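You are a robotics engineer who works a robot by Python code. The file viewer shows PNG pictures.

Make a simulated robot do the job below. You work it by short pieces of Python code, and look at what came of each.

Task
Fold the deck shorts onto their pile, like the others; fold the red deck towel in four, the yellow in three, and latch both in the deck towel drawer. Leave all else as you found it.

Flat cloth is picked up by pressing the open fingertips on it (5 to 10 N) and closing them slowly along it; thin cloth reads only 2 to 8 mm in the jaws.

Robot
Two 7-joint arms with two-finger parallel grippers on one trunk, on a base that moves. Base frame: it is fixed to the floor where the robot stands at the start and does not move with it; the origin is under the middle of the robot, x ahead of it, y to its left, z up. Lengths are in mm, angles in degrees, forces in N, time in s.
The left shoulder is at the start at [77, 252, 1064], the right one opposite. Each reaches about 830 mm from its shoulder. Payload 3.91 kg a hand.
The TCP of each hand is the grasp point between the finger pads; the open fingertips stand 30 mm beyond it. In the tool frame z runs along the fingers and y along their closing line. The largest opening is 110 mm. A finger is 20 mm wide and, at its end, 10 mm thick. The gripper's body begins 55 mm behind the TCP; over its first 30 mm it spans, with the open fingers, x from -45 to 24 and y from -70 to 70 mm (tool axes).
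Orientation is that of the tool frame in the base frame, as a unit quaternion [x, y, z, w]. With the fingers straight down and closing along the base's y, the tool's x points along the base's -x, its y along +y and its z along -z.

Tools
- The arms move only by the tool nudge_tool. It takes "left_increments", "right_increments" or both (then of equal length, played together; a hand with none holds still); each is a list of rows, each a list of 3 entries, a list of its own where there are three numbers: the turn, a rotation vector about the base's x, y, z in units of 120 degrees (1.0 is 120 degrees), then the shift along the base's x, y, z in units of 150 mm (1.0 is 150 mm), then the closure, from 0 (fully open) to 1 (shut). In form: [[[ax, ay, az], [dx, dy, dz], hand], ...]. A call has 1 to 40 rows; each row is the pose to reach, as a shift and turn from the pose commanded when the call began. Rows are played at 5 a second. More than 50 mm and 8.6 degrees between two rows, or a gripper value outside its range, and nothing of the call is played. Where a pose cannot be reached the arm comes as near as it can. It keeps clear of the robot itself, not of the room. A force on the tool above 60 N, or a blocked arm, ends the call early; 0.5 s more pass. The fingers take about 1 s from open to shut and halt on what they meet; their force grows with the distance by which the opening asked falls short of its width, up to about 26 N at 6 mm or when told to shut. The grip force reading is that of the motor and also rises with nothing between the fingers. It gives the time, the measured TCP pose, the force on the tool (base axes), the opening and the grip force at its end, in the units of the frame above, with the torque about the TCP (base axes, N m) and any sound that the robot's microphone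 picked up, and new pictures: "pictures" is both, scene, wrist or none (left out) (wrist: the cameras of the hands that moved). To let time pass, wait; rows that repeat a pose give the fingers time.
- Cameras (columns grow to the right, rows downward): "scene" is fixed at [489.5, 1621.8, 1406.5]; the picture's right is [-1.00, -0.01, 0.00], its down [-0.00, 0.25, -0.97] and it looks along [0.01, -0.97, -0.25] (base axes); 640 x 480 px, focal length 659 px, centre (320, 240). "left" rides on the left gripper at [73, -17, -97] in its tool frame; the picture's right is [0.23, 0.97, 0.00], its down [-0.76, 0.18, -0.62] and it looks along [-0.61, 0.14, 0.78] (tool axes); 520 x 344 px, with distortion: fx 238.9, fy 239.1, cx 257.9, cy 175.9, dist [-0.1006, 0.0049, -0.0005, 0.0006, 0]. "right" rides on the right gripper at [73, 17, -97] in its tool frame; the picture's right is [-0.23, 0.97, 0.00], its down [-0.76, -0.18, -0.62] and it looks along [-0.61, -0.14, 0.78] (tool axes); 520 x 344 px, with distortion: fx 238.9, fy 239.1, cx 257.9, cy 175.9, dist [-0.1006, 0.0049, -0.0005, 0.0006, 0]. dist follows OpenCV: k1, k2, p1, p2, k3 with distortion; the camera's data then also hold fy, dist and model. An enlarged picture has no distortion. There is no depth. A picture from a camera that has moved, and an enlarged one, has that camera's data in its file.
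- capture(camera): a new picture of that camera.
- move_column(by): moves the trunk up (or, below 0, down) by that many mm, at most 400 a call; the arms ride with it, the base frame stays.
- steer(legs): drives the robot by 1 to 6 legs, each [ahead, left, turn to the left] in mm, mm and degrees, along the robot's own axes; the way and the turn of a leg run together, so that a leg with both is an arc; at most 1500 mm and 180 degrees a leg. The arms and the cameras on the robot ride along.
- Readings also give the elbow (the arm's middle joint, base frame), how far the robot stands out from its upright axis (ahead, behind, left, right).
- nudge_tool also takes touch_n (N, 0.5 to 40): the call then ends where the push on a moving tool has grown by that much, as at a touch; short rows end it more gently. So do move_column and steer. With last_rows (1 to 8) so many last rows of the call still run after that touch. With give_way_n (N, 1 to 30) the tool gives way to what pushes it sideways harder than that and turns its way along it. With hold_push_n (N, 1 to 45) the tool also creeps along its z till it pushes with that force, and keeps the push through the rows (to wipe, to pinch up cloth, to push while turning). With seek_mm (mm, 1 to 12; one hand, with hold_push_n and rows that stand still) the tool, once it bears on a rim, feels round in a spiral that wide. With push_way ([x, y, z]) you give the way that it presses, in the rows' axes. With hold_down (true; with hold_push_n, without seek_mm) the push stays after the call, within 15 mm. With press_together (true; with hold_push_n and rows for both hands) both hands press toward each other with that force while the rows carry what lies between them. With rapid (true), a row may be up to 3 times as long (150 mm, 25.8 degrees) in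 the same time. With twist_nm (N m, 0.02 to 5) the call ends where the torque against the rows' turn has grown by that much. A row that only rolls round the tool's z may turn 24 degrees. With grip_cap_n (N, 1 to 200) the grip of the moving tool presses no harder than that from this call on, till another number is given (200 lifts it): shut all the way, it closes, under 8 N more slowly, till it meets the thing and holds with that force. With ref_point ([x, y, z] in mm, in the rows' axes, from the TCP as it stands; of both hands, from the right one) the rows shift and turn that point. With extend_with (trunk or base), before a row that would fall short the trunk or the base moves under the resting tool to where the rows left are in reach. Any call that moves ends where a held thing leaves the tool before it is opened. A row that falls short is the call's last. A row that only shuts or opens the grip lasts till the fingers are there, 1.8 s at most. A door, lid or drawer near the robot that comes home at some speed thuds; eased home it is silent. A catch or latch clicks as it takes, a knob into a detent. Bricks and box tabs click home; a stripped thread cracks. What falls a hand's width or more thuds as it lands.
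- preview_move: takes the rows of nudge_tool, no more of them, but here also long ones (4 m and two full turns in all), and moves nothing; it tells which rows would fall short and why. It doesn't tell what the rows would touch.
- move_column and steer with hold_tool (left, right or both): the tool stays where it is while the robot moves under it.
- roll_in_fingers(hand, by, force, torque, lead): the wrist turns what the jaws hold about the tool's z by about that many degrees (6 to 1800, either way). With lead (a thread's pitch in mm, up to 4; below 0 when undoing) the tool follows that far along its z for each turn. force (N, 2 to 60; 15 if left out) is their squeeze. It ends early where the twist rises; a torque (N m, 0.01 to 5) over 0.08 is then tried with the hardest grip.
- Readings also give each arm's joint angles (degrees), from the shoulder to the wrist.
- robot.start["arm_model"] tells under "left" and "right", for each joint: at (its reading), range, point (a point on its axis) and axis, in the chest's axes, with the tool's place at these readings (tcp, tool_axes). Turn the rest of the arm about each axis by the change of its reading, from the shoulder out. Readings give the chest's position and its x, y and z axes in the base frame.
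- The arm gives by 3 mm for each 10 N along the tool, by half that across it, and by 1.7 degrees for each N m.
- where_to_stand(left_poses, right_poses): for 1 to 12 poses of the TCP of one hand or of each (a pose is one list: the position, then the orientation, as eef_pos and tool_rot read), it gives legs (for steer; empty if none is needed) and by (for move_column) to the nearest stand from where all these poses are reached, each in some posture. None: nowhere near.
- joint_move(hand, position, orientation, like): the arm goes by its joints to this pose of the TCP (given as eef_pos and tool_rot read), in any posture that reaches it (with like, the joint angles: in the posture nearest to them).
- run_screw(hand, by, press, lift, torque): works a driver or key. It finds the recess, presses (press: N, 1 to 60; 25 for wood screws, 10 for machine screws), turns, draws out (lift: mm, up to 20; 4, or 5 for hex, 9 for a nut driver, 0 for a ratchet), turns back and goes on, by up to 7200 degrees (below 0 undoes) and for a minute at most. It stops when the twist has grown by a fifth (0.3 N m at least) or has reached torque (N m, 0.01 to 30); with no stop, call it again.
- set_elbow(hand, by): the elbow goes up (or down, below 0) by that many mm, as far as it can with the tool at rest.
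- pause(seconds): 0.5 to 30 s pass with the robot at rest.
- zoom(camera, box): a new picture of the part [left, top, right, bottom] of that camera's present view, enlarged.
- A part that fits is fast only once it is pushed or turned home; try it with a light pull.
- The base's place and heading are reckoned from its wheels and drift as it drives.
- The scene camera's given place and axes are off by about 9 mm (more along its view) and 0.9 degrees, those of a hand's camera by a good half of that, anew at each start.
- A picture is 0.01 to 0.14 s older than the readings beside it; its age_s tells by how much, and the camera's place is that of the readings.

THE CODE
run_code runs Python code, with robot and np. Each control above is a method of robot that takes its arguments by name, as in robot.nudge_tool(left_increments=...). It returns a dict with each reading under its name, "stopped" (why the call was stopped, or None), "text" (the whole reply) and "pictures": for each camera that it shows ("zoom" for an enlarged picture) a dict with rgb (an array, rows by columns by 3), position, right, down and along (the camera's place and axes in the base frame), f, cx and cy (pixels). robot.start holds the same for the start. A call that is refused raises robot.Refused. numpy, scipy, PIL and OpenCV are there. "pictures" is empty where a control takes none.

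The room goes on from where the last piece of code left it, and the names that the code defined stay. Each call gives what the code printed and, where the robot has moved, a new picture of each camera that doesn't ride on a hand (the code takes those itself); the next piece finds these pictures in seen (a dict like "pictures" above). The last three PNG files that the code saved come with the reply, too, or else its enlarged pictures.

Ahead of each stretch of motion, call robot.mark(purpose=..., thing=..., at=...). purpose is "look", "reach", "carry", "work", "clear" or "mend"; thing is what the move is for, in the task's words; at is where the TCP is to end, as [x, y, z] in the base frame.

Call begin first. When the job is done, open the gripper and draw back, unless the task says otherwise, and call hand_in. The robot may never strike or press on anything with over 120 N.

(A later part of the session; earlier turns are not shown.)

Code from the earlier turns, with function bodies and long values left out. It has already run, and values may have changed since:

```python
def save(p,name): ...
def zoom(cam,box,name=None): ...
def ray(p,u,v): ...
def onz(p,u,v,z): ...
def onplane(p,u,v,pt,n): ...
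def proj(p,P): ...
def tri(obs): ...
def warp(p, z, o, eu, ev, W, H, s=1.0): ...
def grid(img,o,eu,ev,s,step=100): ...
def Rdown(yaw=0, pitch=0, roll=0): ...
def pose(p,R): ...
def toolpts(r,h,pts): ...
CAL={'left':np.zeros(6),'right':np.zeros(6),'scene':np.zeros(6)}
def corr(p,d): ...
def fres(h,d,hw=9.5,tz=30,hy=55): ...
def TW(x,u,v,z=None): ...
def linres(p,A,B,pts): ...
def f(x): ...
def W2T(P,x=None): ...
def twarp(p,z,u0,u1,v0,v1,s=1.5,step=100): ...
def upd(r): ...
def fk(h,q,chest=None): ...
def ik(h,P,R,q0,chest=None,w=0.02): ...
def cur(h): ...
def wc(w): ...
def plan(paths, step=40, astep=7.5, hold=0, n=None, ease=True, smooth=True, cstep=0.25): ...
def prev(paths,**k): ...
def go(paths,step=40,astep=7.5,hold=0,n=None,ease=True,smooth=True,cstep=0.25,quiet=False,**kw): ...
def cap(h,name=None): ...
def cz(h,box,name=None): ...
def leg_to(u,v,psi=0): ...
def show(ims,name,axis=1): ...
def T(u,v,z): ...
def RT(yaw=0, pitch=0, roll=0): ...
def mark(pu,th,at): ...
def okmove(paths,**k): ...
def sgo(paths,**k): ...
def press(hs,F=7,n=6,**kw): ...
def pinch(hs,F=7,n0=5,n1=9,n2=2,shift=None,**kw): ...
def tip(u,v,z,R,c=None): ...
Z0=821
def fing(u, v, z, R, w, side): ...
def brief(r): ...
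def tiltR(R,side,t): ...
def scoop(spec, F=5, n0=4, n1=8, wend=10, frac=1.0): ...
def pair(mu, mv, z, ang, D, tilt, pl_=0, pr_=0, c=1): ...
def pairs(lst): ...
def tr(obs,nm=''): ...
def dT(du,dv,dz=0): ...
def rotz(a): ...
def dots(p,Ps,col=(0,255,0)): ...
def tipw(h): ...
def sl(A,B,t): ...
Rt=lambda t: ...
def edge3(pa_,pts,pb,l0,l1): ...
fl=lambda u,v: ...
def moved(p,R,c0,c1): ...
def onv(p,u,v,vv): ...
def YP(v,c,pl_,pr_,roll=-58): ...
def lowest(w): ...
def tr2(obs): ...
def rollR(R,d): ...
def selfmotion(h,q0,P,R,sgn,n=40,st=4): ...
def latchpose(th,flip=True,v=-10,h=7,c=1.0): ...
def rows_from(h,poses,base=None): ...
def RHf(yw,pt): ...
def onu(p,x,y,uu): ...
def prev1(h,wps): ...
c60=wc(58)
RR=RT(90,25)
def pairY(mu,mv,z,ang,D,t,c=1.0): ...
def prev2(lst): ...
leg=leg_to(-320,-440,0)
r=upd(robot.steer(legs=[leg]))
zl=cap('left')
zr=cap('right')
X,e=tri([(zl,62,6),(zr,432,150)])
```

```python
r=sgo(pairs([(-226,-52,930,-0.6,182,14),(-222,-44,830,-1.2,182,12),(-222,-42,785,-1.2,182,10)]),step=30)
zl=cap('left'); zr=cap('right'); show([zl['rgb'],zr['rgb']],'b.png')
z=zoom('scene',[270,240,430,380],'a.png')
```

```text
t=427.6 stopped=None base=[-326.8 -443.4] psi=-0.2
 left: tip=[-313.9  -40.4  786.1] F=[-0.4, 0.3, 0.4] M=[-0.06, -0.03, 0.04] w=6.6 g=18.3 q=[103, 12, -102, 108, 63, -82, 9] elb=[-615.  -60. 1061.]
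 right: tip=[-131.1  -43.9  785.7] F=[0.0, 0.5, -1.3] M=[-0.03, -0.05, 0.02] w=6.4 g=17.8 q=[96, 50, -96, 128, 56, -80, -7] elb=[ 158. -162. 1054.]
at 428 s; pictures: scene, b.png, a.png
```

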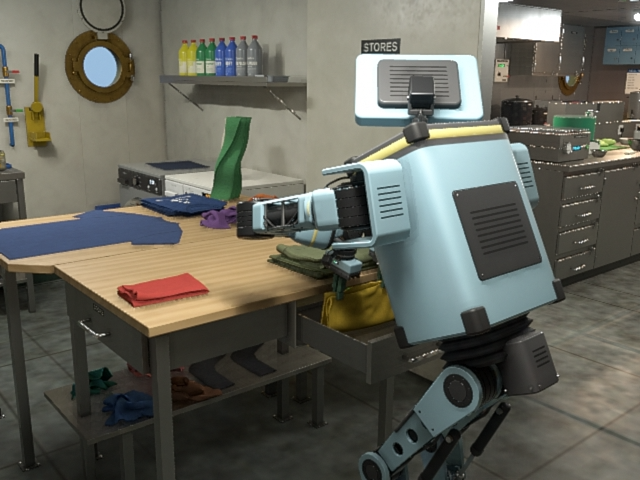

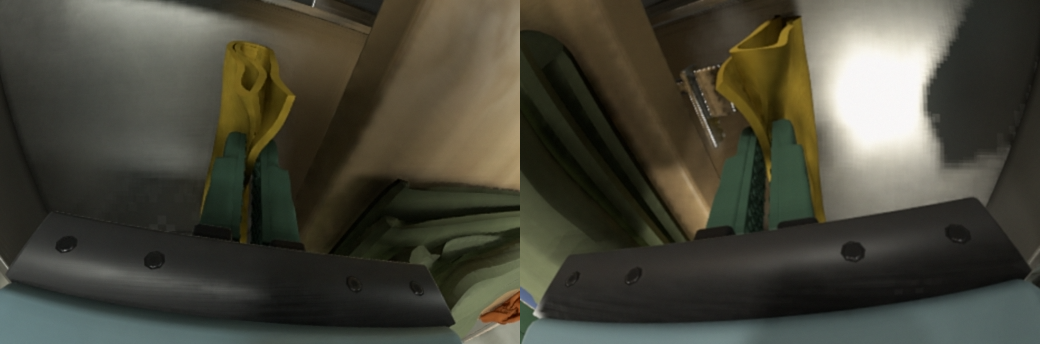

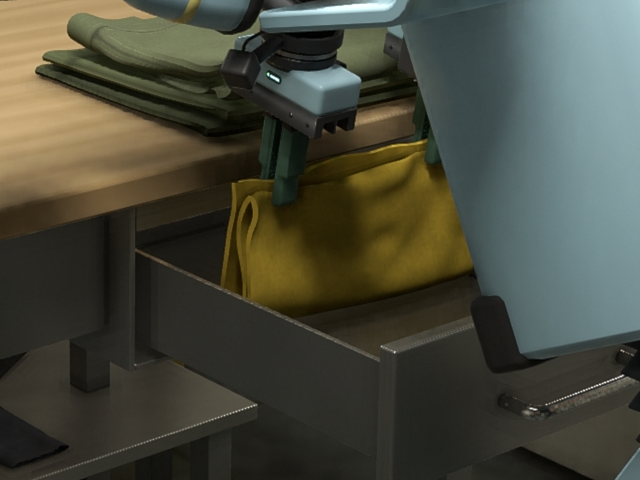

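```python
zc=corr(z,CAL['scene'])
print('finger',onv(zc,285,203,-52),'bottom',onv(zc,310,314,-48),onv(zc,400,292,-48), 'topL',onv(zc,250,196,-45))
# line-of-sight correction using known finger
print(np.round(onu(zc,285,203,-314)),np.round(onu(zc,310,314,-300)))
print('latch',[np.round(W2T(onz(zr,x,y,772))) for x,y in ((200,68),(207,105),(163,72),(195,145))])
```

```text
finger [-322.6  -52.   787.1] bottom [-288.2  -48.   678.2] [-181.   -48.   672.5] topL [-355.2  -45.   798.3]
[-314.  -42.  783.] [-300.  -61.  685.]
latch [array([-89., -23., 772.]), array([-111.,  -19.,  772.]), array([-86.,   1., 772.]), array([-137.,    2.,  772.])]
at 428 s; pictures: none, as the robot has not moved
```

```python
r=sgo(pairs([(-222,-46,762,-1.2,182,10),(-222,-76,738,-1.2,182,13),(-223,-113,700,-1.2,182,19),(-223,-143,668,-1.2,182,23),(-223,-149,659,-1.2,182,24)]),step=14)
zl=cap('left'); zr=cap('right'); show([zl['rgb'],zr['rgb']],'b.png')
z=zoom('scene',[270,240,430,380],'a.png')
```

```text
t=431.5 stopped=None base=[-326.8 -443.4] psi=-0.2
 left: tip=[-312.9 -145.9  660.1] F=[1.2, -0.1, 8.4] M=[-0.28, -0.12, 0.03] w=7.4 g=19.3 q=[86, 4, -122, 111, 27, -88, 35] elb=[-576.  -99.  964.]
 right: tip=[-131.8 -151.1  661.6] F=[0.7, 0.0, 8.5] M=[-0.19, -0.17, -0.03] w=7.1 g=19.5 q=[72, 48, -112, 131, 5, -80, 15] elb=[ 156. -217.  968.]
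at 432 s; pictures: scene, b.png, a.png
```

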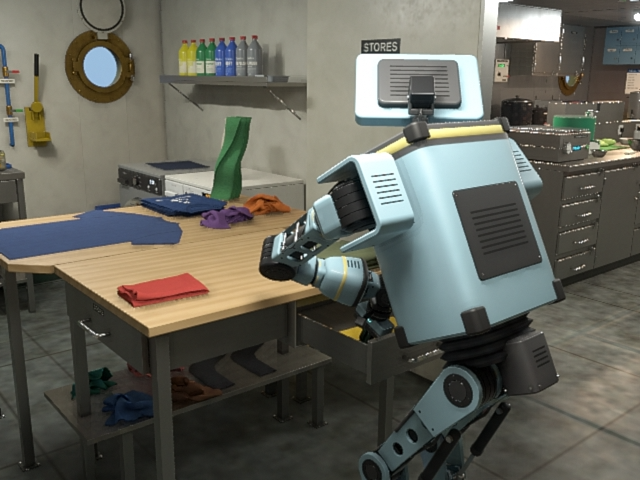

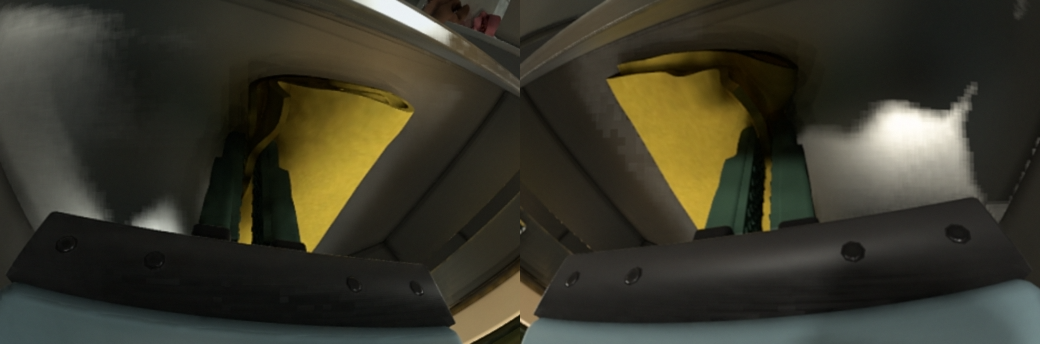

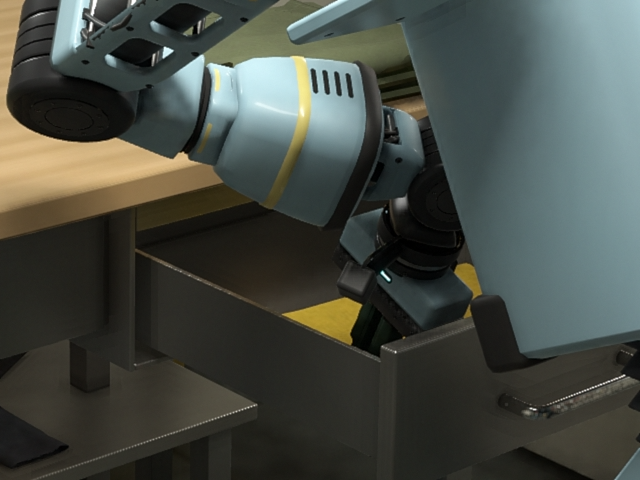

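```python
mark('clear','yellow deck towel',tip(-131,-110,820,RR)[0])
r=sgo(pairs([(-223,-149,668,-1.2,182,24,wc(22)),(-223,-151,675,-1.2,182,24,wc(46)),(-223,-157,700,-1.2,182,21,wc(52)),(-223,-140,760,-1.2,182,14,wc(56)),(-223,-105,820,-1.2,182,10,wc(58))]),step=25,cstep=0.08)
zl=cap('left'); zr=cap('right'); show([zl['rgb'],zr['rgb']],'b.png')
show([twarp(zl,660,-420,-20,-300,50,1.0,50),twarp(zr,660,-420,-20,-300,50,1.0,50)],'c.png')
z=zoom('scene',[270,240,430,380],'a.png')
```

```text
t=433.7 stopped=None base=[-326.8 -443.4] psi=-0.2
 left: tip=[-313.5 -105.8  818.4] F=[0.0, 0.8, -0.9] M=[-0.06, -0.03, 0.0] w=6.5 g=17.8 q=[101, 11, -98, 120, 63, -91, 19] elb=[-615.  -60. 1054.]
 right: tip=[-131.3 -107.7  818.2] F=[0.5, 0.0, -0.7] M=[-0.03, -0.04, 0.03] w=6.2 g=18.6 q=[95, 53, -93, 141, 57, -88, 1] elb=[ 173. -175. 1062.]
at 435 s; pictures: scene, b.png, c.png, a.png
```

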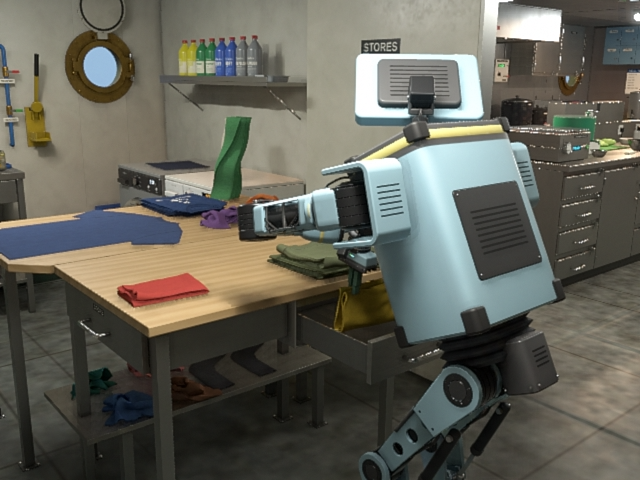

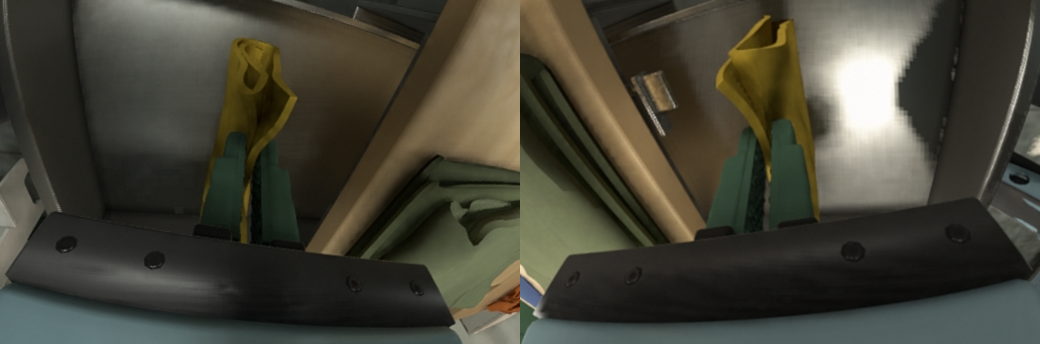

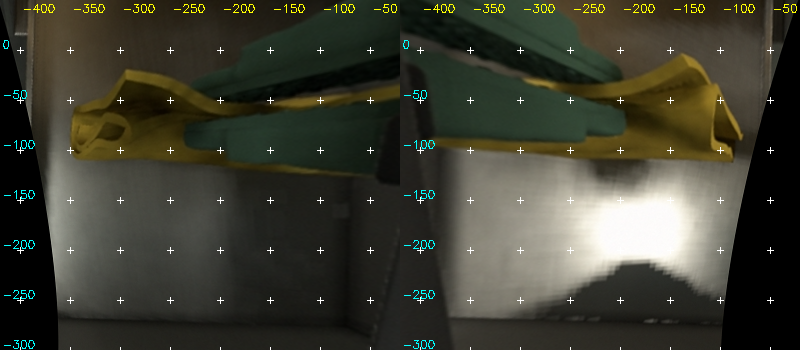

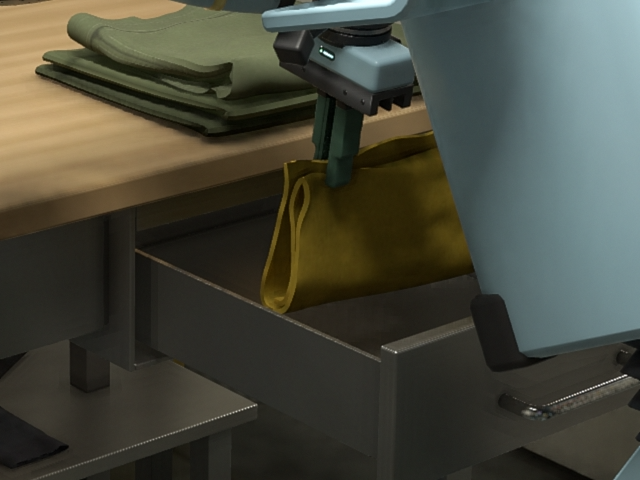

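```python
def pairsY(lst):
    w=[pairY(*a) for a in lst]; return {'left':[x[0] for x in w],'right':[x[1] for x in w]}
mark('mend','yellow deck towel',tip(-131,-149,664,RR)[0])
r=sgo(pairsY([(-222,-55,795,-1.2,182,10),(-222,-47,772,-1.2,182,10),(-222,-76,747,-1.2,182,13),(-223,-113,708,-1.2,182,19),(-223,-143,674,-1.2,182,23),(-223,-149,665,-1.2,182,24)]),step=15)
zl=cap('left'); zr=cap('right'); show([zl['rgb'],zr['rgb']],'b.png')
```

```text
t=438.9 stopped=None base=[-326.8 -443.4] psi=-0.2
 left: tip=[-313.1 -145.7  665.4] F=[1.0, 0.5, 2.9] M=[-0.07, -0.05, 0.01] w=6.6 g=17.7 q=[85, 5, -119, 112, 27, -89, 32] elb=[-578. -103.  956.]
 right: tip=[-131.3 -150.   664.8] F=[-0.6, 0.3, 2.7] M=[-0.03, -0.05, -0.01] w=7.1 g=19.1 q=[71, 48, -110, 132, 6, -81, 13] elb=[ 157. -221.  965.]
at 439 s; pictures: scene, b.png
```

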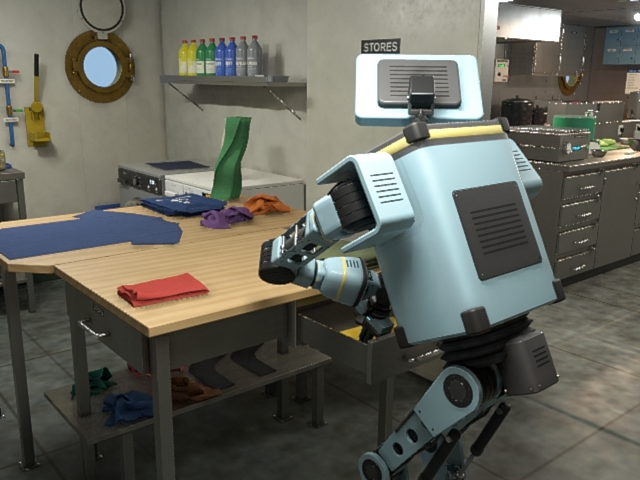

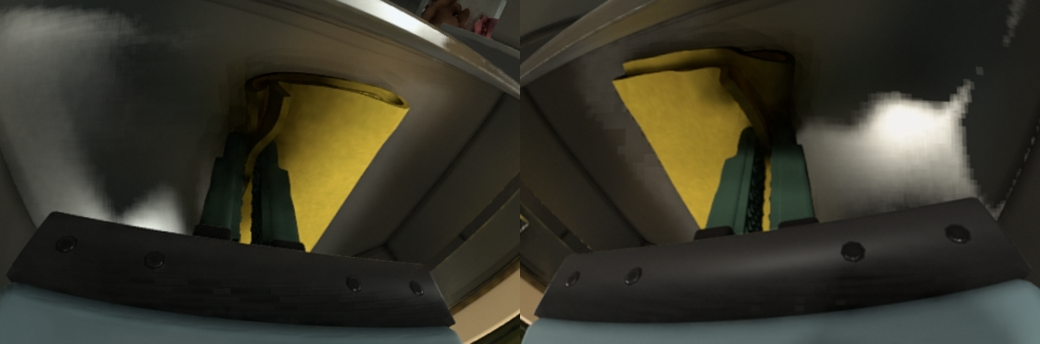

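```python
mark('clear','yellow deck towel',tip(-131,-110,820,RR)[0])
r=sgo(pairsY([(-223,-149,671,-1.2,182,24,wc(22)),(-223,-151,678,-1.2,182,24,wc(48)),(-223,-155,705,-1.2,182,21,wc(54)),(-223,-145,745,-1.2,182,16,wc(58))]),step=20,cstep=0.08)
zl=cap('left'); zr=cap('right'); show([zl['rgb'],zr['rgb']],'b.png')
show([twarp(zl,660,-420,-20,-300,50,1.0,50),twarp(zr,660,-420,-20,-300,50,1.0,50)],'c.png')
z=zoom('scene',[270,240,430,380],'a.png')
```

```text
t=441.5 stopped=None base=[-326.8 -443.4] psi=-0.2
 left: tip=[-315.3 -142.2  745. ] F=[-0.4, 0.3, 0.3] M=[0.03, 0.05, -0.02] w=57.4 g=0.0 q=[92, 8, -108, 121, 45, -92, 27] elb=[-597.  -81. 1000.]
 right: tip=[-132.3 -149.   743.3] F=[-0.6, 0.0, -1.1] M=[0.01, 0.01, 0.01] w=56.9 g=0.1 q=[82, 52, -103, 143, 29, -86, 8] elb=[ 170. -201. 1009.]
at 441 s; pictures: scene, b.png, c.png, a.png
```

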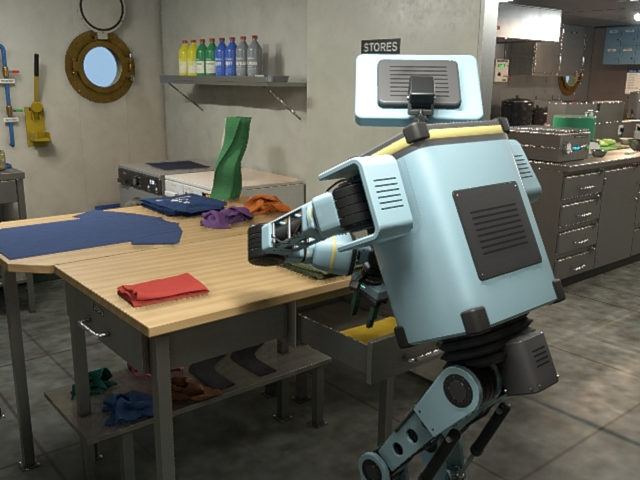

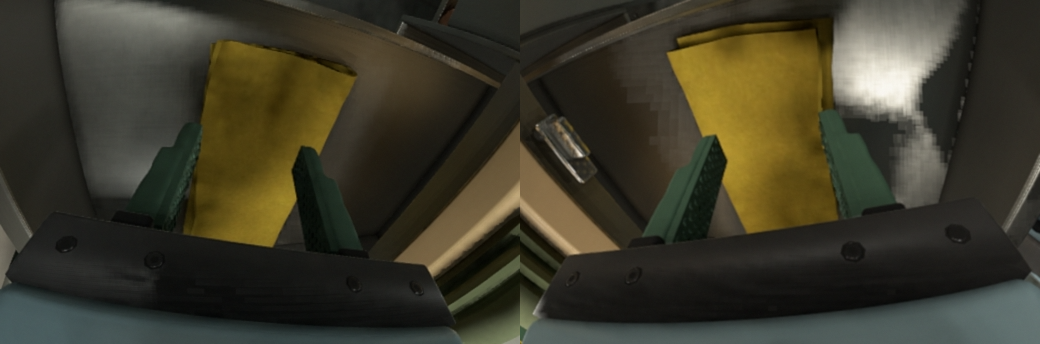

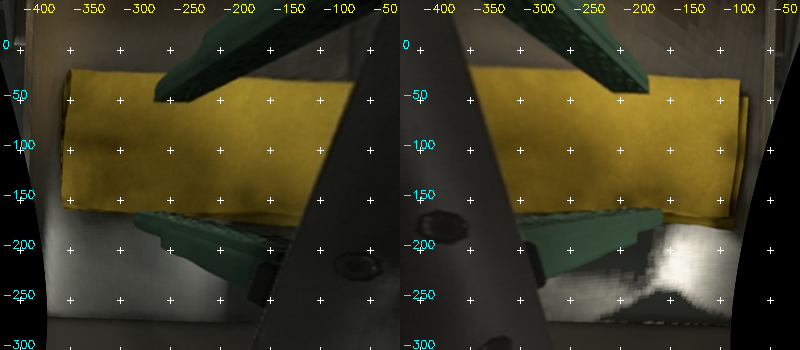

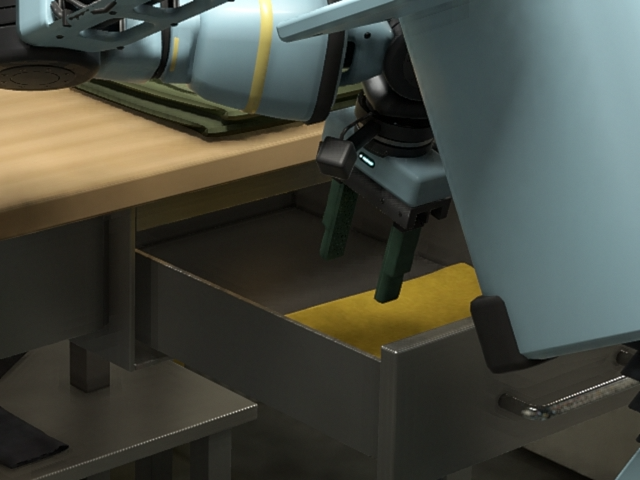

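```python
bu,bv=-600,-440; du,dv=-327-bu,-443-bv
print(prev2([(-260,-90,850,0,180,12,c60),(-360,-40,960,0,170,16,c60),(-738+du,90+dv,940,0,145,22,c60),(-738+du,185+dv,830,0,145,25,1),(-738+du,215+dv,930,0,145,16,1),(-640+du,-20+dv,1005,0,145,14,1)]))
mark('reach','red deck towel',tip(-668,150,830,RR)[0])
r=sgo(pairsY([(-245,-110,830,-1,182,12,c60),(-300,-70,910,0,178,14,c60),(-380,-35,955,0,165,17,c60)]),step=40,quiet=True); print(r['stopped'])
leg=leg_to(bu,bv,0); print(leg)
r=upd(robot.steer(legs=[leg])); brief(r)
zl=cap('left'); zr=cap('right'); show([zl['rgb'],zr['rgb']],'b.png')
```

```text
every row is in reach
None
[3.051138667328989, 273.2157619945883, 0.1557277905593466]
t=446.8 stopped=None base=[-602.5 -442.2] psi=-0.2
 left: tip=[-738.5  -34.5  953.5] F=[0.5, 1.1, 0.9] M=[0.01, 0.02, 0.02] w=57.4 g=0.1 q=[114, 40, -82, 134, 76, -97, 3] elb=[-1043.  -102.  1133.]
 right: tip=[-573.9  -32.4  956.5] F=[-0.4, -0.3, 0.3] M=[-0.02, -0.02, 0.03] w=56.9 g=0.0 q=[114, 19, -83, 122, 75, -100, 10] elb=[-271.  -56. 1130.]
at 447 s; pictures: scene, b.png
```

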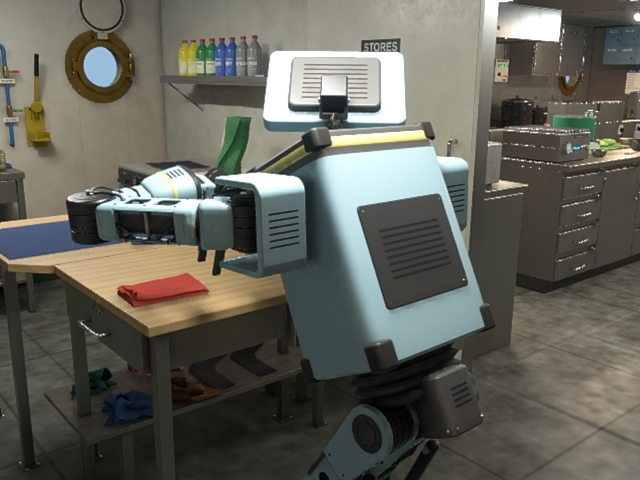

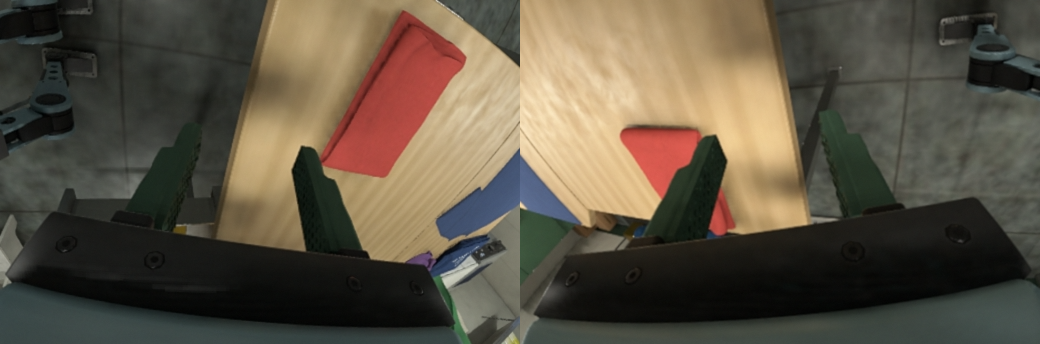

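```python
r=sgo(pairsY([(-740,105,925,-5,150,23,c60)]),step=40)
zl=cz('left',[170,0,400,230]); zr=cz('right',[120,0,350,230]); pl=cap('left'); pr=cap('right')
show([twarp(pl,830,-900,-580,100,330,0.6,20),twarp(pr,830,-900,-580,100,330,0.6,20)],'a.png',axis=1)
show([zl['rgb'],zr['rgb']],'b.png')
z=zoom('scene',[105,250,225,330],'c.png')
```

```text
t=448.5 stopped=None base=[-602.1 -442.1] psi=-0.2
 left: tip=[-813.5  111.1  925.3] F=[-0.9, -0.2, -0.1] M=[-0.02, -0.02, 0.01] w=57.4 g=0.0 q=[110, 49, -85, 112, 67, -80, -30] elb=[-1083.  -137.  1119.]
 right: tip=[-664.6   98.6  923.7] F=[-0.1, 0.1, 0.8] M=[0.04, 0.05, 0.03] w=56.9 g=0.0 q=[112, 1, -88, 86, 63, -91, -2] elb=[-367.  -48. 1122.]
at 448 s; pictures: scene, a.png, b.png, c.png
```

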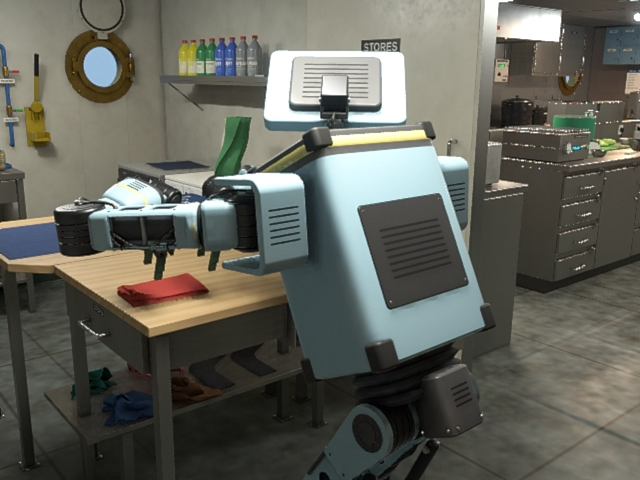

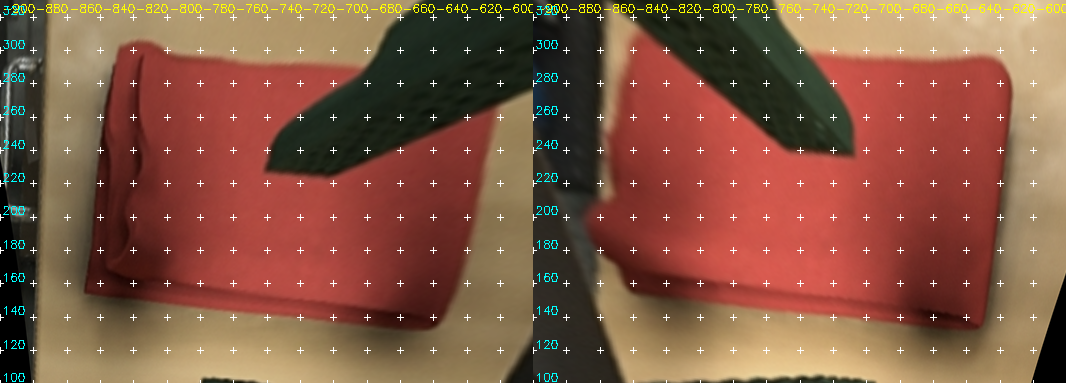

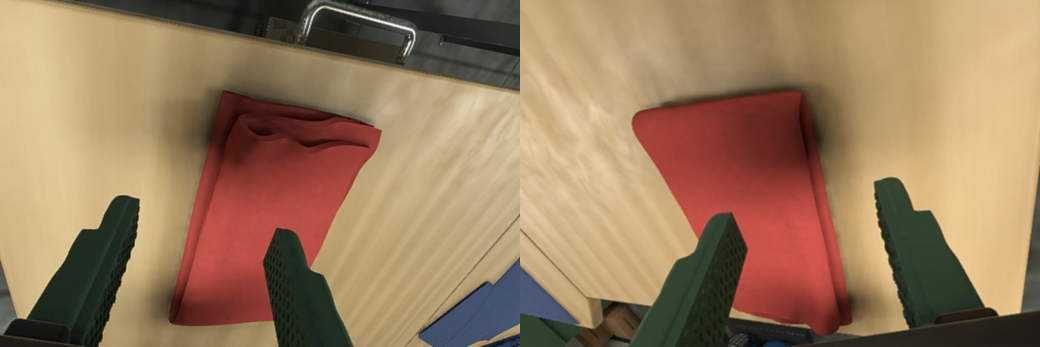

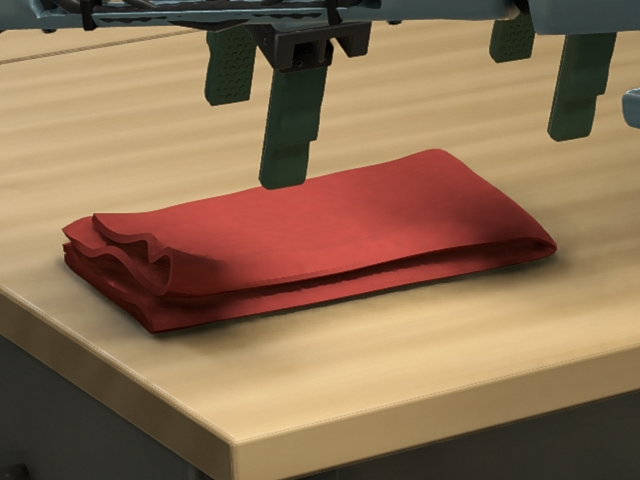

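```python
RLs=tiltR(RT(-5.3-90),-1,25); RRs=tiltR(RT(-5.3+90),1,25)
r=sgo({'left':[fing(-816,135,Z0+45,RLs,61,-1),fing(-815,143.5,Z0+9,RLs,61,-1)],'right':[fing(-671,121,Z0+45,RRs,61,1),fing(-670,129.5,Z0+9,RRs,61,1)]},step=25)
zl=cz('left',[150,50,370,200]); zr=cz('right',[150,50,370,200]); show([zl['rgb'],zr['rgb']],'b.png')
z=zoom('scene',[105,250,225,330],'c.png')
```

```text
t=450.3 stopped=None base=[-602.1 -442.1] psi=-0.2
 left: tip=[-813.2  169.4  841.9] F=[0.7, -0.6, -0.1] M=[-0.03, 0.03, -0.02] w=60.6 g=0.1 q=[102, 43, -87, 97, 58, -69, -35] elb=[-1052.  -119.  1078.]
 right: tip=[-666.7  156.7  842.6] F=[0.0, -0.4, 0.1] M=[0.0, -0.02, -0.02] w=61.1 g=0.0 q=[105, -3, -93, 69, 56, -80, -9] elb=[-393.  -58. 1079.]
at 450 s; pictures: scene, b.png, c.png
```

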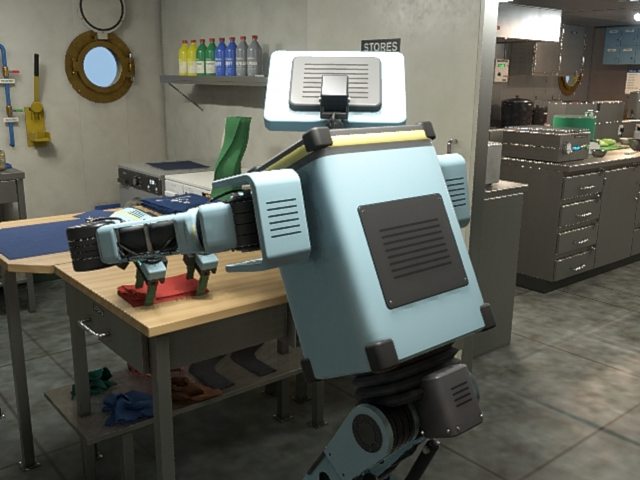

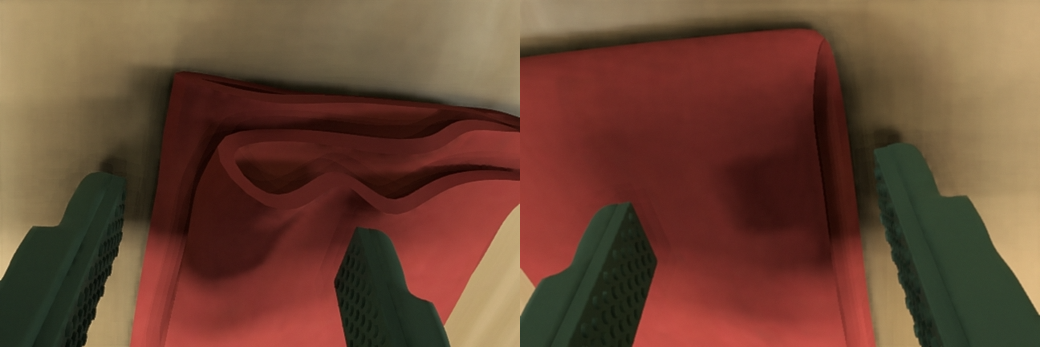

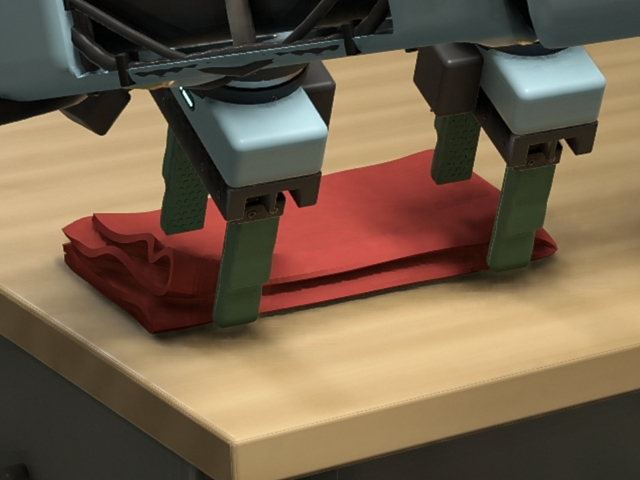

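```python
r=scoop({'left':-1,'right':1},F=4,n0=3,n1=7,wend=14)
zl=cz('left',[150,50,370,200]); zr=cz('right',[150,50,370,200]); show([zl['rgb'],zr['rgb']],'b.png')
z=zoom('scene',[105,250,225,330],'c.png')
```

```text
t=453.3 stopped=None base=[-602.1 -442.1] psi=-0.2
 left: tip=[-809.3  195.8  832.9] F=[-1.0, -0.1, 4.4] M=[-0.07, -0.08, 0.01] w=6.6 g=20.8 q=[101, 39, -87, 90, 58, -66, -38] elb=[-1038.  -110.  1070.]
 right: tip=[-664.   180.7  832.3] F=[0.0, 0.4, 3.8] M=[0.01, -0.03, -0.01] w=7.4 g=23.0 q=[104, -5, -92, 61, 56, -76, -14] elb=[-406.  -61. 1075.]
at 453 s; pictures: scene, b.png, c.png
```

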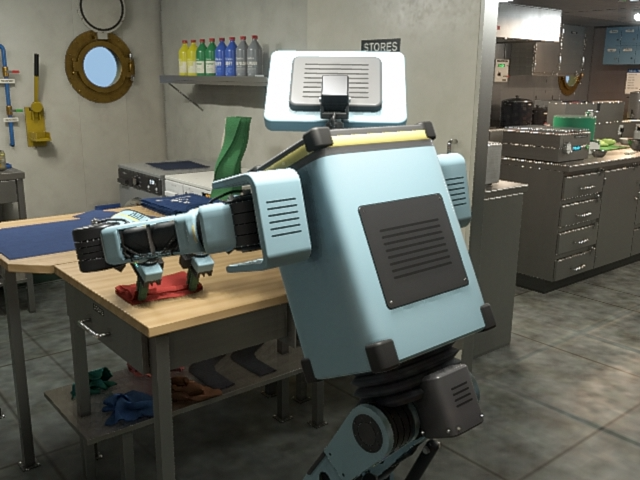

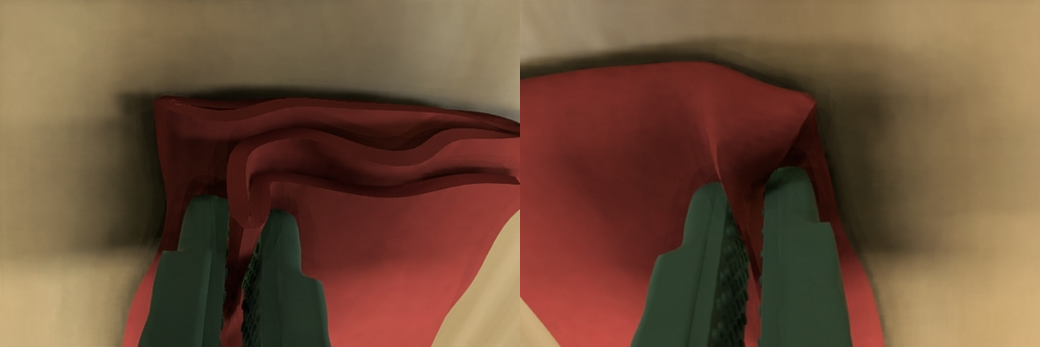

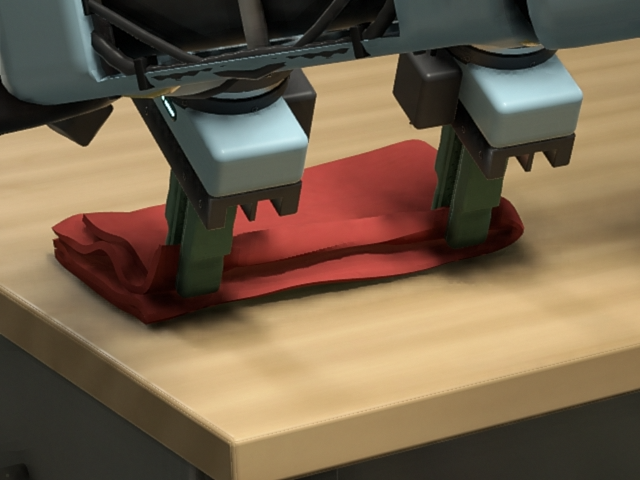

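```python
mark('mend','red deck towel',tip(-630,220,835,RT(-7,0,20))[0])
def pairZ(dv,z,t,w): return pairY(-736.7+dv*0.092,188.2+dv,z,-5.6,146,t,wc(w))
wps=[pairZ(0,840,25,20),pairZ(-2,848,25,48),pairZ(-8,875,23,56),pairZ(-10,905,18,62)]
r=sgo({'left':[w[0] for w in wps],'right':[w[1] for w in wps]},step=20,cstep=0.08)
pl=cap('left'); pr=cap('right')
show([twarp(pl,830,-900,-580,100,330,0.6,20),twarp(pr,830,-900,-580,100,330,0.6,20)],'a.png',axis=1)
z=zoom('scene',[105,250,225,330],'c.png')
```

```text
t=456.2 stopped=None base=[-602.1 -442.1] psi=-0.2
 left: tip=[-810.7  185.7  902.4] F=[1.5, 0.4, 0.4] M=[-0.02, -0.01, 0.0] w=61.7 g=0.0 q=[108, 38, -83, 88, 71, -79, -45] elb=[-1030.  -101.  1104.]
 right: tip=[-666.   171.9  903.8] F=[0.1, -0.3, 0.1] M=[-0.01, -0.01, 0.01] w=62.2 g=0.0 q=[110, -6, -85, 60, 65, -86, -19] elb=[-408.  -53. 1109.]
at 456 s; pictures: scene, a.png, c.png
```

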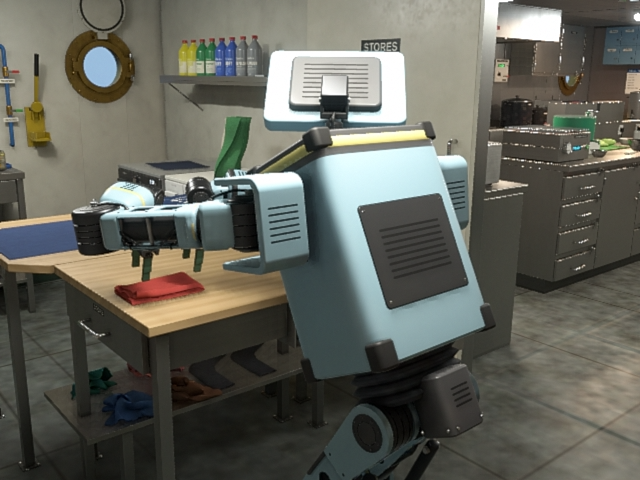

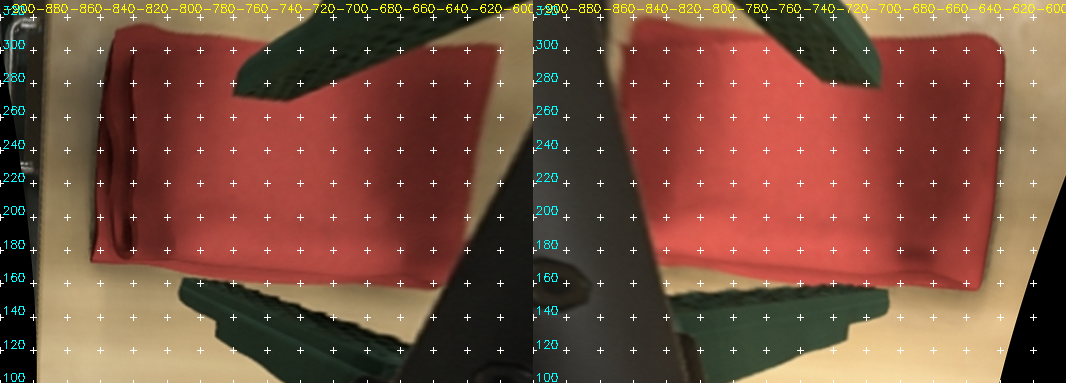

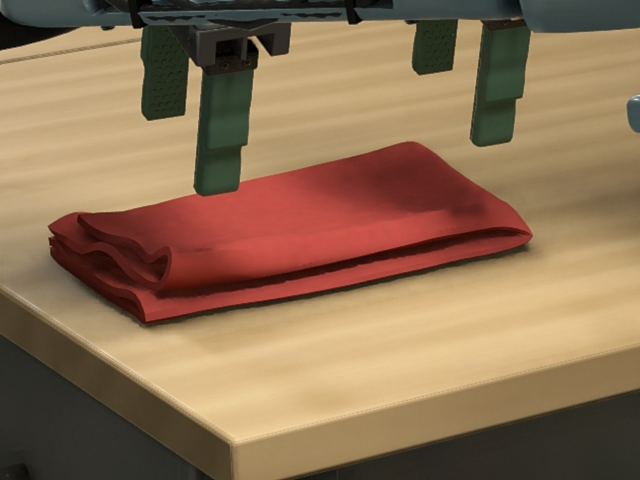

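```python
RE=tiltR(RT(-6),-1,21); print(np.round([RE.apply([0,0,1])@dT(1,0),RE.apply([0,-1,0])@dT(1,0)],2))
LP=tip(-700,-95,965,RT(-90,0,-18),c60)
L=[tip(-815,130,945,RT(-93,14),c60),tip(-790,20,965,RT(-90,8,-8),c60),LP]
Rw=[tip(-645,200,915,RT(60,10,8),wc(66)),tip(-632,225,900,RT(25,4,16),wc(66)),fing(-610,229,Z0+40,RE,66,-1)]
print(okmove({'left':L,'right':Rw},step=40))
r=sgo({'left':L,'right':Rw},step=40)
pr=cap('right'); zr=cz('right',[120,0,400,230]); show([twarp(pr,830,-760,-560,130,330,0.6,20),zr['rgb']],'a.png')
z=zoom('scene',[105,250,225,330],'c.png')
```

```text
[-0.4  0.9]
(False, 'right hand would fall short: row 15 (row 15: the arm is stretched; short by 4.0 mm and 3.0 degrees; the last pose is in reach with the trunk moved by -50.0 mm; with extend_with the robot looks for a place from which the rows are in reach)', 15)
NOT MOVED: right hand would fall short: row 15 (row 15: the arm is stretched; short by 4.0 mm and 3.0 degrees; the last pose is in reach with the trunk moved by -50.0 mm; with extend_with the robot looks for a place from which the rows are in reach)
Traceback (most recent call last):
  File "code185", line 6, in <module>
    r=sgo({'left':L,'right':Rw},step=40)
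  File "code21", line 5, in sgo
    if not ok: print('NOT MOVED:',t); raise RuntimeError('out of reach')
                                      ^^^^^^^^^^^^^^^^^^^^^^^^^^^^^^^^^^
RuntimeError: out of reach
at 456 s; pictures: scene
```

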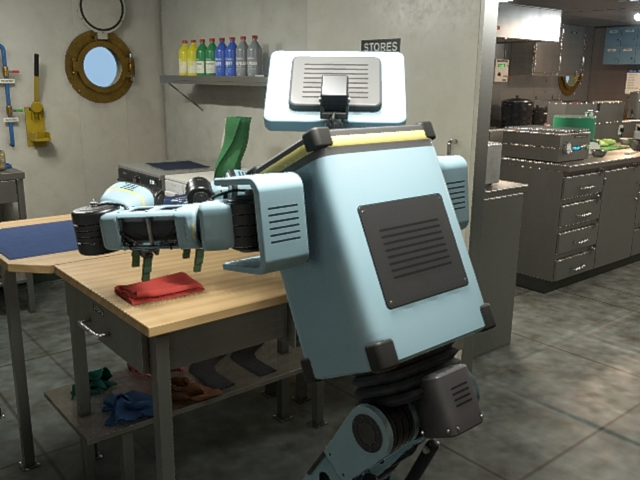

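```python
def shiftw(w,du,dv): return (w[0]+dT(du,dv),w[1],w[2])
RP=tiltR(RT(-1),-1,15)
seq=[tip(-645,200,915,RT(60,10,8),1),tip(-632,225,900,RT(25,4,16),1),tip(-645,232,835,RE,1),tip(-665,235,828,RE,1),tip(-740,240,950,RT(-6,0,10),1),tip(-700,220,1040,RT(-4,0,8),1),tip(-500,20,1060,RT(-1,0,8),1),tip(-350,-95,1000,RT(-1,0,8),1),tip(-340,-95,870,RT(-1,0,8),1),tip(-260,-95,780,RT(-1,0,12),1),tip(-165,-95,680,RP,1),tip(-165,-95,820,RP,1)]
for bu,bv in ((-660,-400),(-700,-405),(-740,-410),(-660,-385)):
    du,dv=-602-bu,-442-bv
    w=[shiftw(x,du,dv) for x in seq]
    lrows=rows_from('left',[shiftw(tip(-815,130,945,RT(-93,14),c60),du,dv),shiftw(tip(-850,20,965,RT(-90,8,-8),c60),du,dv)]+[shiftw(tip(-830,-70,965,RT(-90,0,-18),c60),du,dv)]*(len(w)-2))
    print(bu,bv,robot.preview_move(right_increments=rows_from('right',w),left_increments=lrows)['text'][:400])
```

```text
-660 -400 right hand would fall short: row 5, 6 (row 5: the arm would meet the robot's body; short by 25.0 mm and 2.0 degrees; another posture of the arm reaches the last pose; with extend_with the robot looks for a place from which the rows are in reach)
-700 -405 every row is in reach
-740 -410 every row is in reach
-660 -385 right hand would fall short: row 9 (row 9: joint 4 at its end (1 is at the shoulder); short by 120.0 mm and 0.0 degrees; another posture of the arm reaches the last pose; with extend_with the robot looks for a place from which the rows are in reach)
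at 456 s; pictures: scene
```

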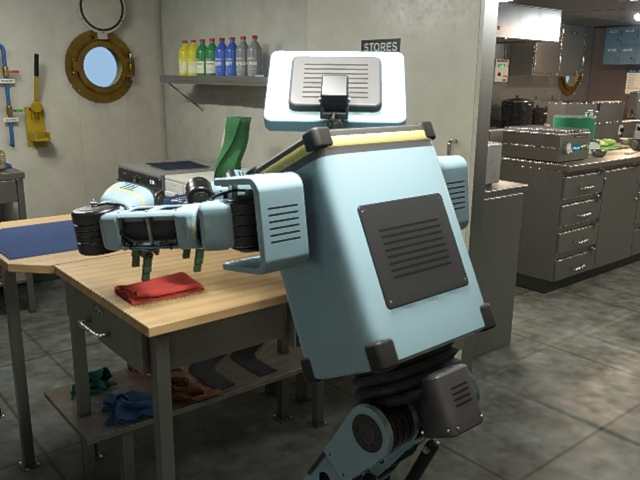

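```python
bu,bv=-705,-405; du,dv=-602-bu,-442-bv
L=[shiftw(x,du,dv) for x in (tip(-905,150,945,RT(-93,14),c60),tip(-870,40,965,RT(-90,8,-8),c60),tip(-830,-70,965,RT(-90,0,-18),c60))]
Rw=[shiftw(x,du,dv) for x in (tip(-720,215,915,RT(60,10,8),wc(66)),tip(-670,225,915,RT(25,4,16),wc(66)),tip(-635,228,905,RE,wc(66)))]
r=sgo({'left':L,'right':Rw},step=40,quiet=True); print(r['stopped'])
leg=leg_to(bu,bv,0); print(leg)
r=upd(robot.steer(legs=[leg])); brief(r)
pr=cap('right'); zr=cz('right',[120,0,400,230]); show([twarp(pr,830,-760,-560,130,330,0.6,20),zr['rgb']],'a.png')
z=zoom('scene',[105,250,225,330],'c.png')
```

```text
None
[37.00326346124175, 102.99675932605439, 0.1557277905593466]
t=461.6 stopped=None base=[-700.4 -407. ] psi=-0.1
 left: tip=[-829.9  -71.5  964. ] F=[0.6, 0.5, 0.0] M=[-0.01, -0.01, 0.05] w=57.3 g=0.1 q=[108, 52, -73, 139, 95, -83, -2] elb=[-1196.  -117.  1116.]
 right: tip=[-634.1  228.7  903.4] F=[-0.2, -0.2, -0.4] M=[0.02, 0.01, -0.02] w=66.3 g=0.0 q=[100, 17, -64, 64, 80, -86, 47] elb=[-379.  -27. 1062.]
at 462 s; pictures: scene, a.png, c.png
```

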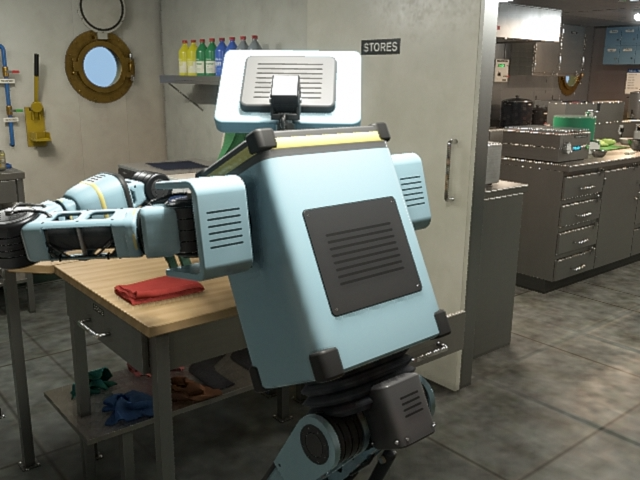

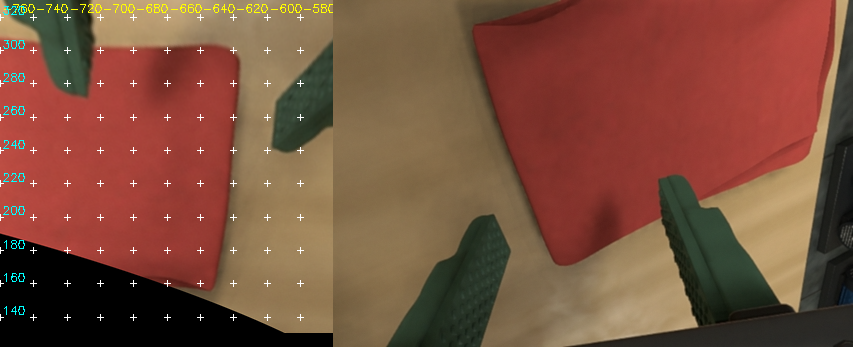

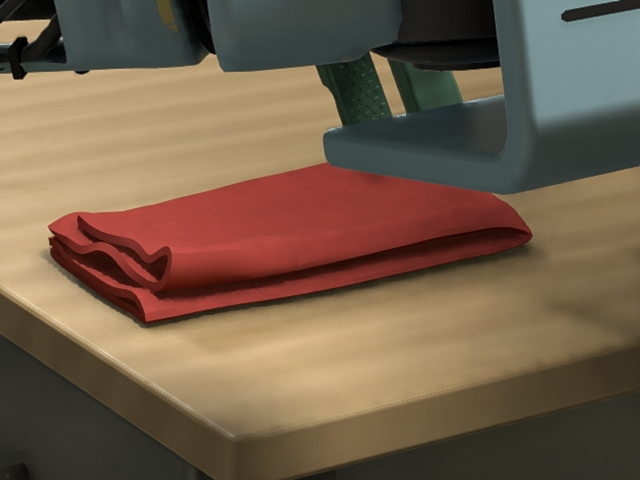

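```python
RE=tiltR(RT(-6),-1,17)
mark('reach','red deck towel',tip(-665,232,830,RE)[0])
r=sgo({'right':[fing(-610,227,Z0+35,RE,64,-1),fing(-614,227,Z0+7,RE,64,-1)]},step=22)
z0=cz('right',[150,50,370,200])
r=scoop({'right':-1},F=4,n0=3,n1=7,wend=14)
zr=cz('right',[150,50,370,200]); pl=cap('left'); show([z0['rgb'],zr['rgb']],'b.png')
z=zoom('scene',[105,250,225,330],'c.png')
```

```text
t=462.9 stopped=None base=[-700.7 -406.8] psi=-0.1
 left: tip=[-829.7  -71.5  964.2] F=[0.7, -0.2, -0.1] M=[-0.01, 0.02, -0.03] w=57.3 g=0.0 q=[108, 52, -73, 139, 95, -83, -2] elb=[-1196.  -117.  1116.]
 right: tip=[-644.1  229.   838. ] F=[-0.6, -0.5, -0.4] M=[-0.01, 0.0, 0.01] w=64.3 g=0.0 q=[96, 13, -67, 58, 75, -82, 46] elb=[-406.  -28. 1040.] 
 
t=465.8 stopped=None base=[-700.7 -406.8] psi=-0.1
 left: tip=[-829.7  -71.8  964.3] F=[0.1, -0.2, -0.4] M=[0.01, 0.0, 0.01] w=57.3 g=0.1 q=[108, 52, -73, 139, 95, -83, -2] elb=[-1196.  -117.  1116.]
 right: tip=[-669.4  233.2  831.1] F=[-0.9, 0.3, 3.8] M=[0.01, -0.04, 0.0] w=11.6 g=25.6 q=[96, 8, -67, 53, 74, -80, 45] elb=[-428.  -26. 1038.]
at 466 s; pictures: scene, b.png, c.png
```

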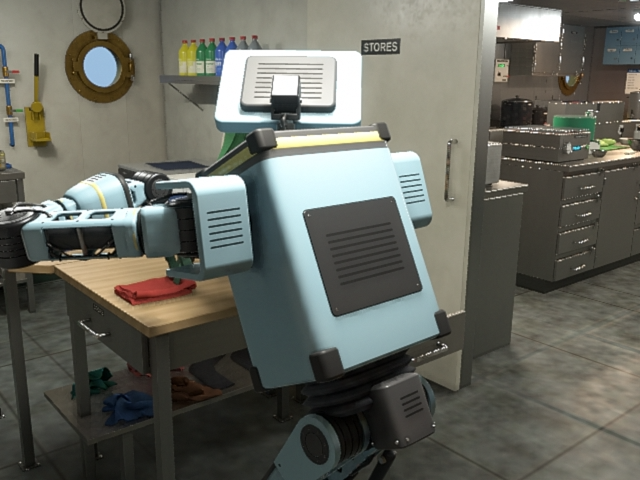

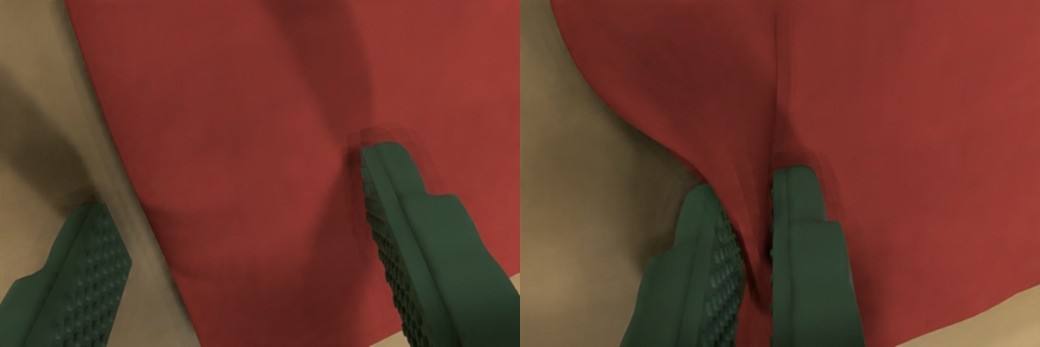

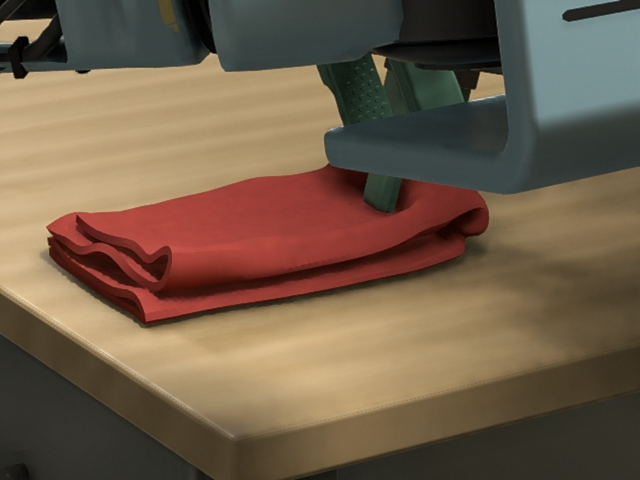

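```python
mark('carry','red deck towel',tip(-165,-95,680,RP)[0])
r=sgo({'right':[tip(-690,235,880,RT(-6,0,15),1),tip(-730,238,950,RT(-6,0,11),1),tip(-735,235,1010,RT(-5,0,8),1),tip(-700,205,1050,RT(-4,0,6),1)]},step=25)
pr=cap('right'); pl=cap('left'); show([pl['rgb'],pr['rgb']],'b.png')
z=zoom('scene',[90,170,270,320],'c.png')
```

```text
t=468.5 stopped=None base=[-700.7 -406.8] psi=-0.1
 left: tip=[-829.9  -71.4  964.1] F=[0.5, -0.2, 0.0] M=[-0.02, -0.04, -0.02] w=57.3 g=0.1 q=[107, 52, -73, 139, 95, -83, -2] elb=[-1198.  -117.  1116.]
 right: tip=[-701.2  206.2 1047.4] F=[0.3, -0.8, -1.1] M=[0.04, -0.05, -0.06] w=10.6 g=24.5 q=[118, -2, -65, 48, 78, -106, 52] elb=[-486.  -14. 1172.]
at 469 s; pictures: scene, b.png, c.png
```

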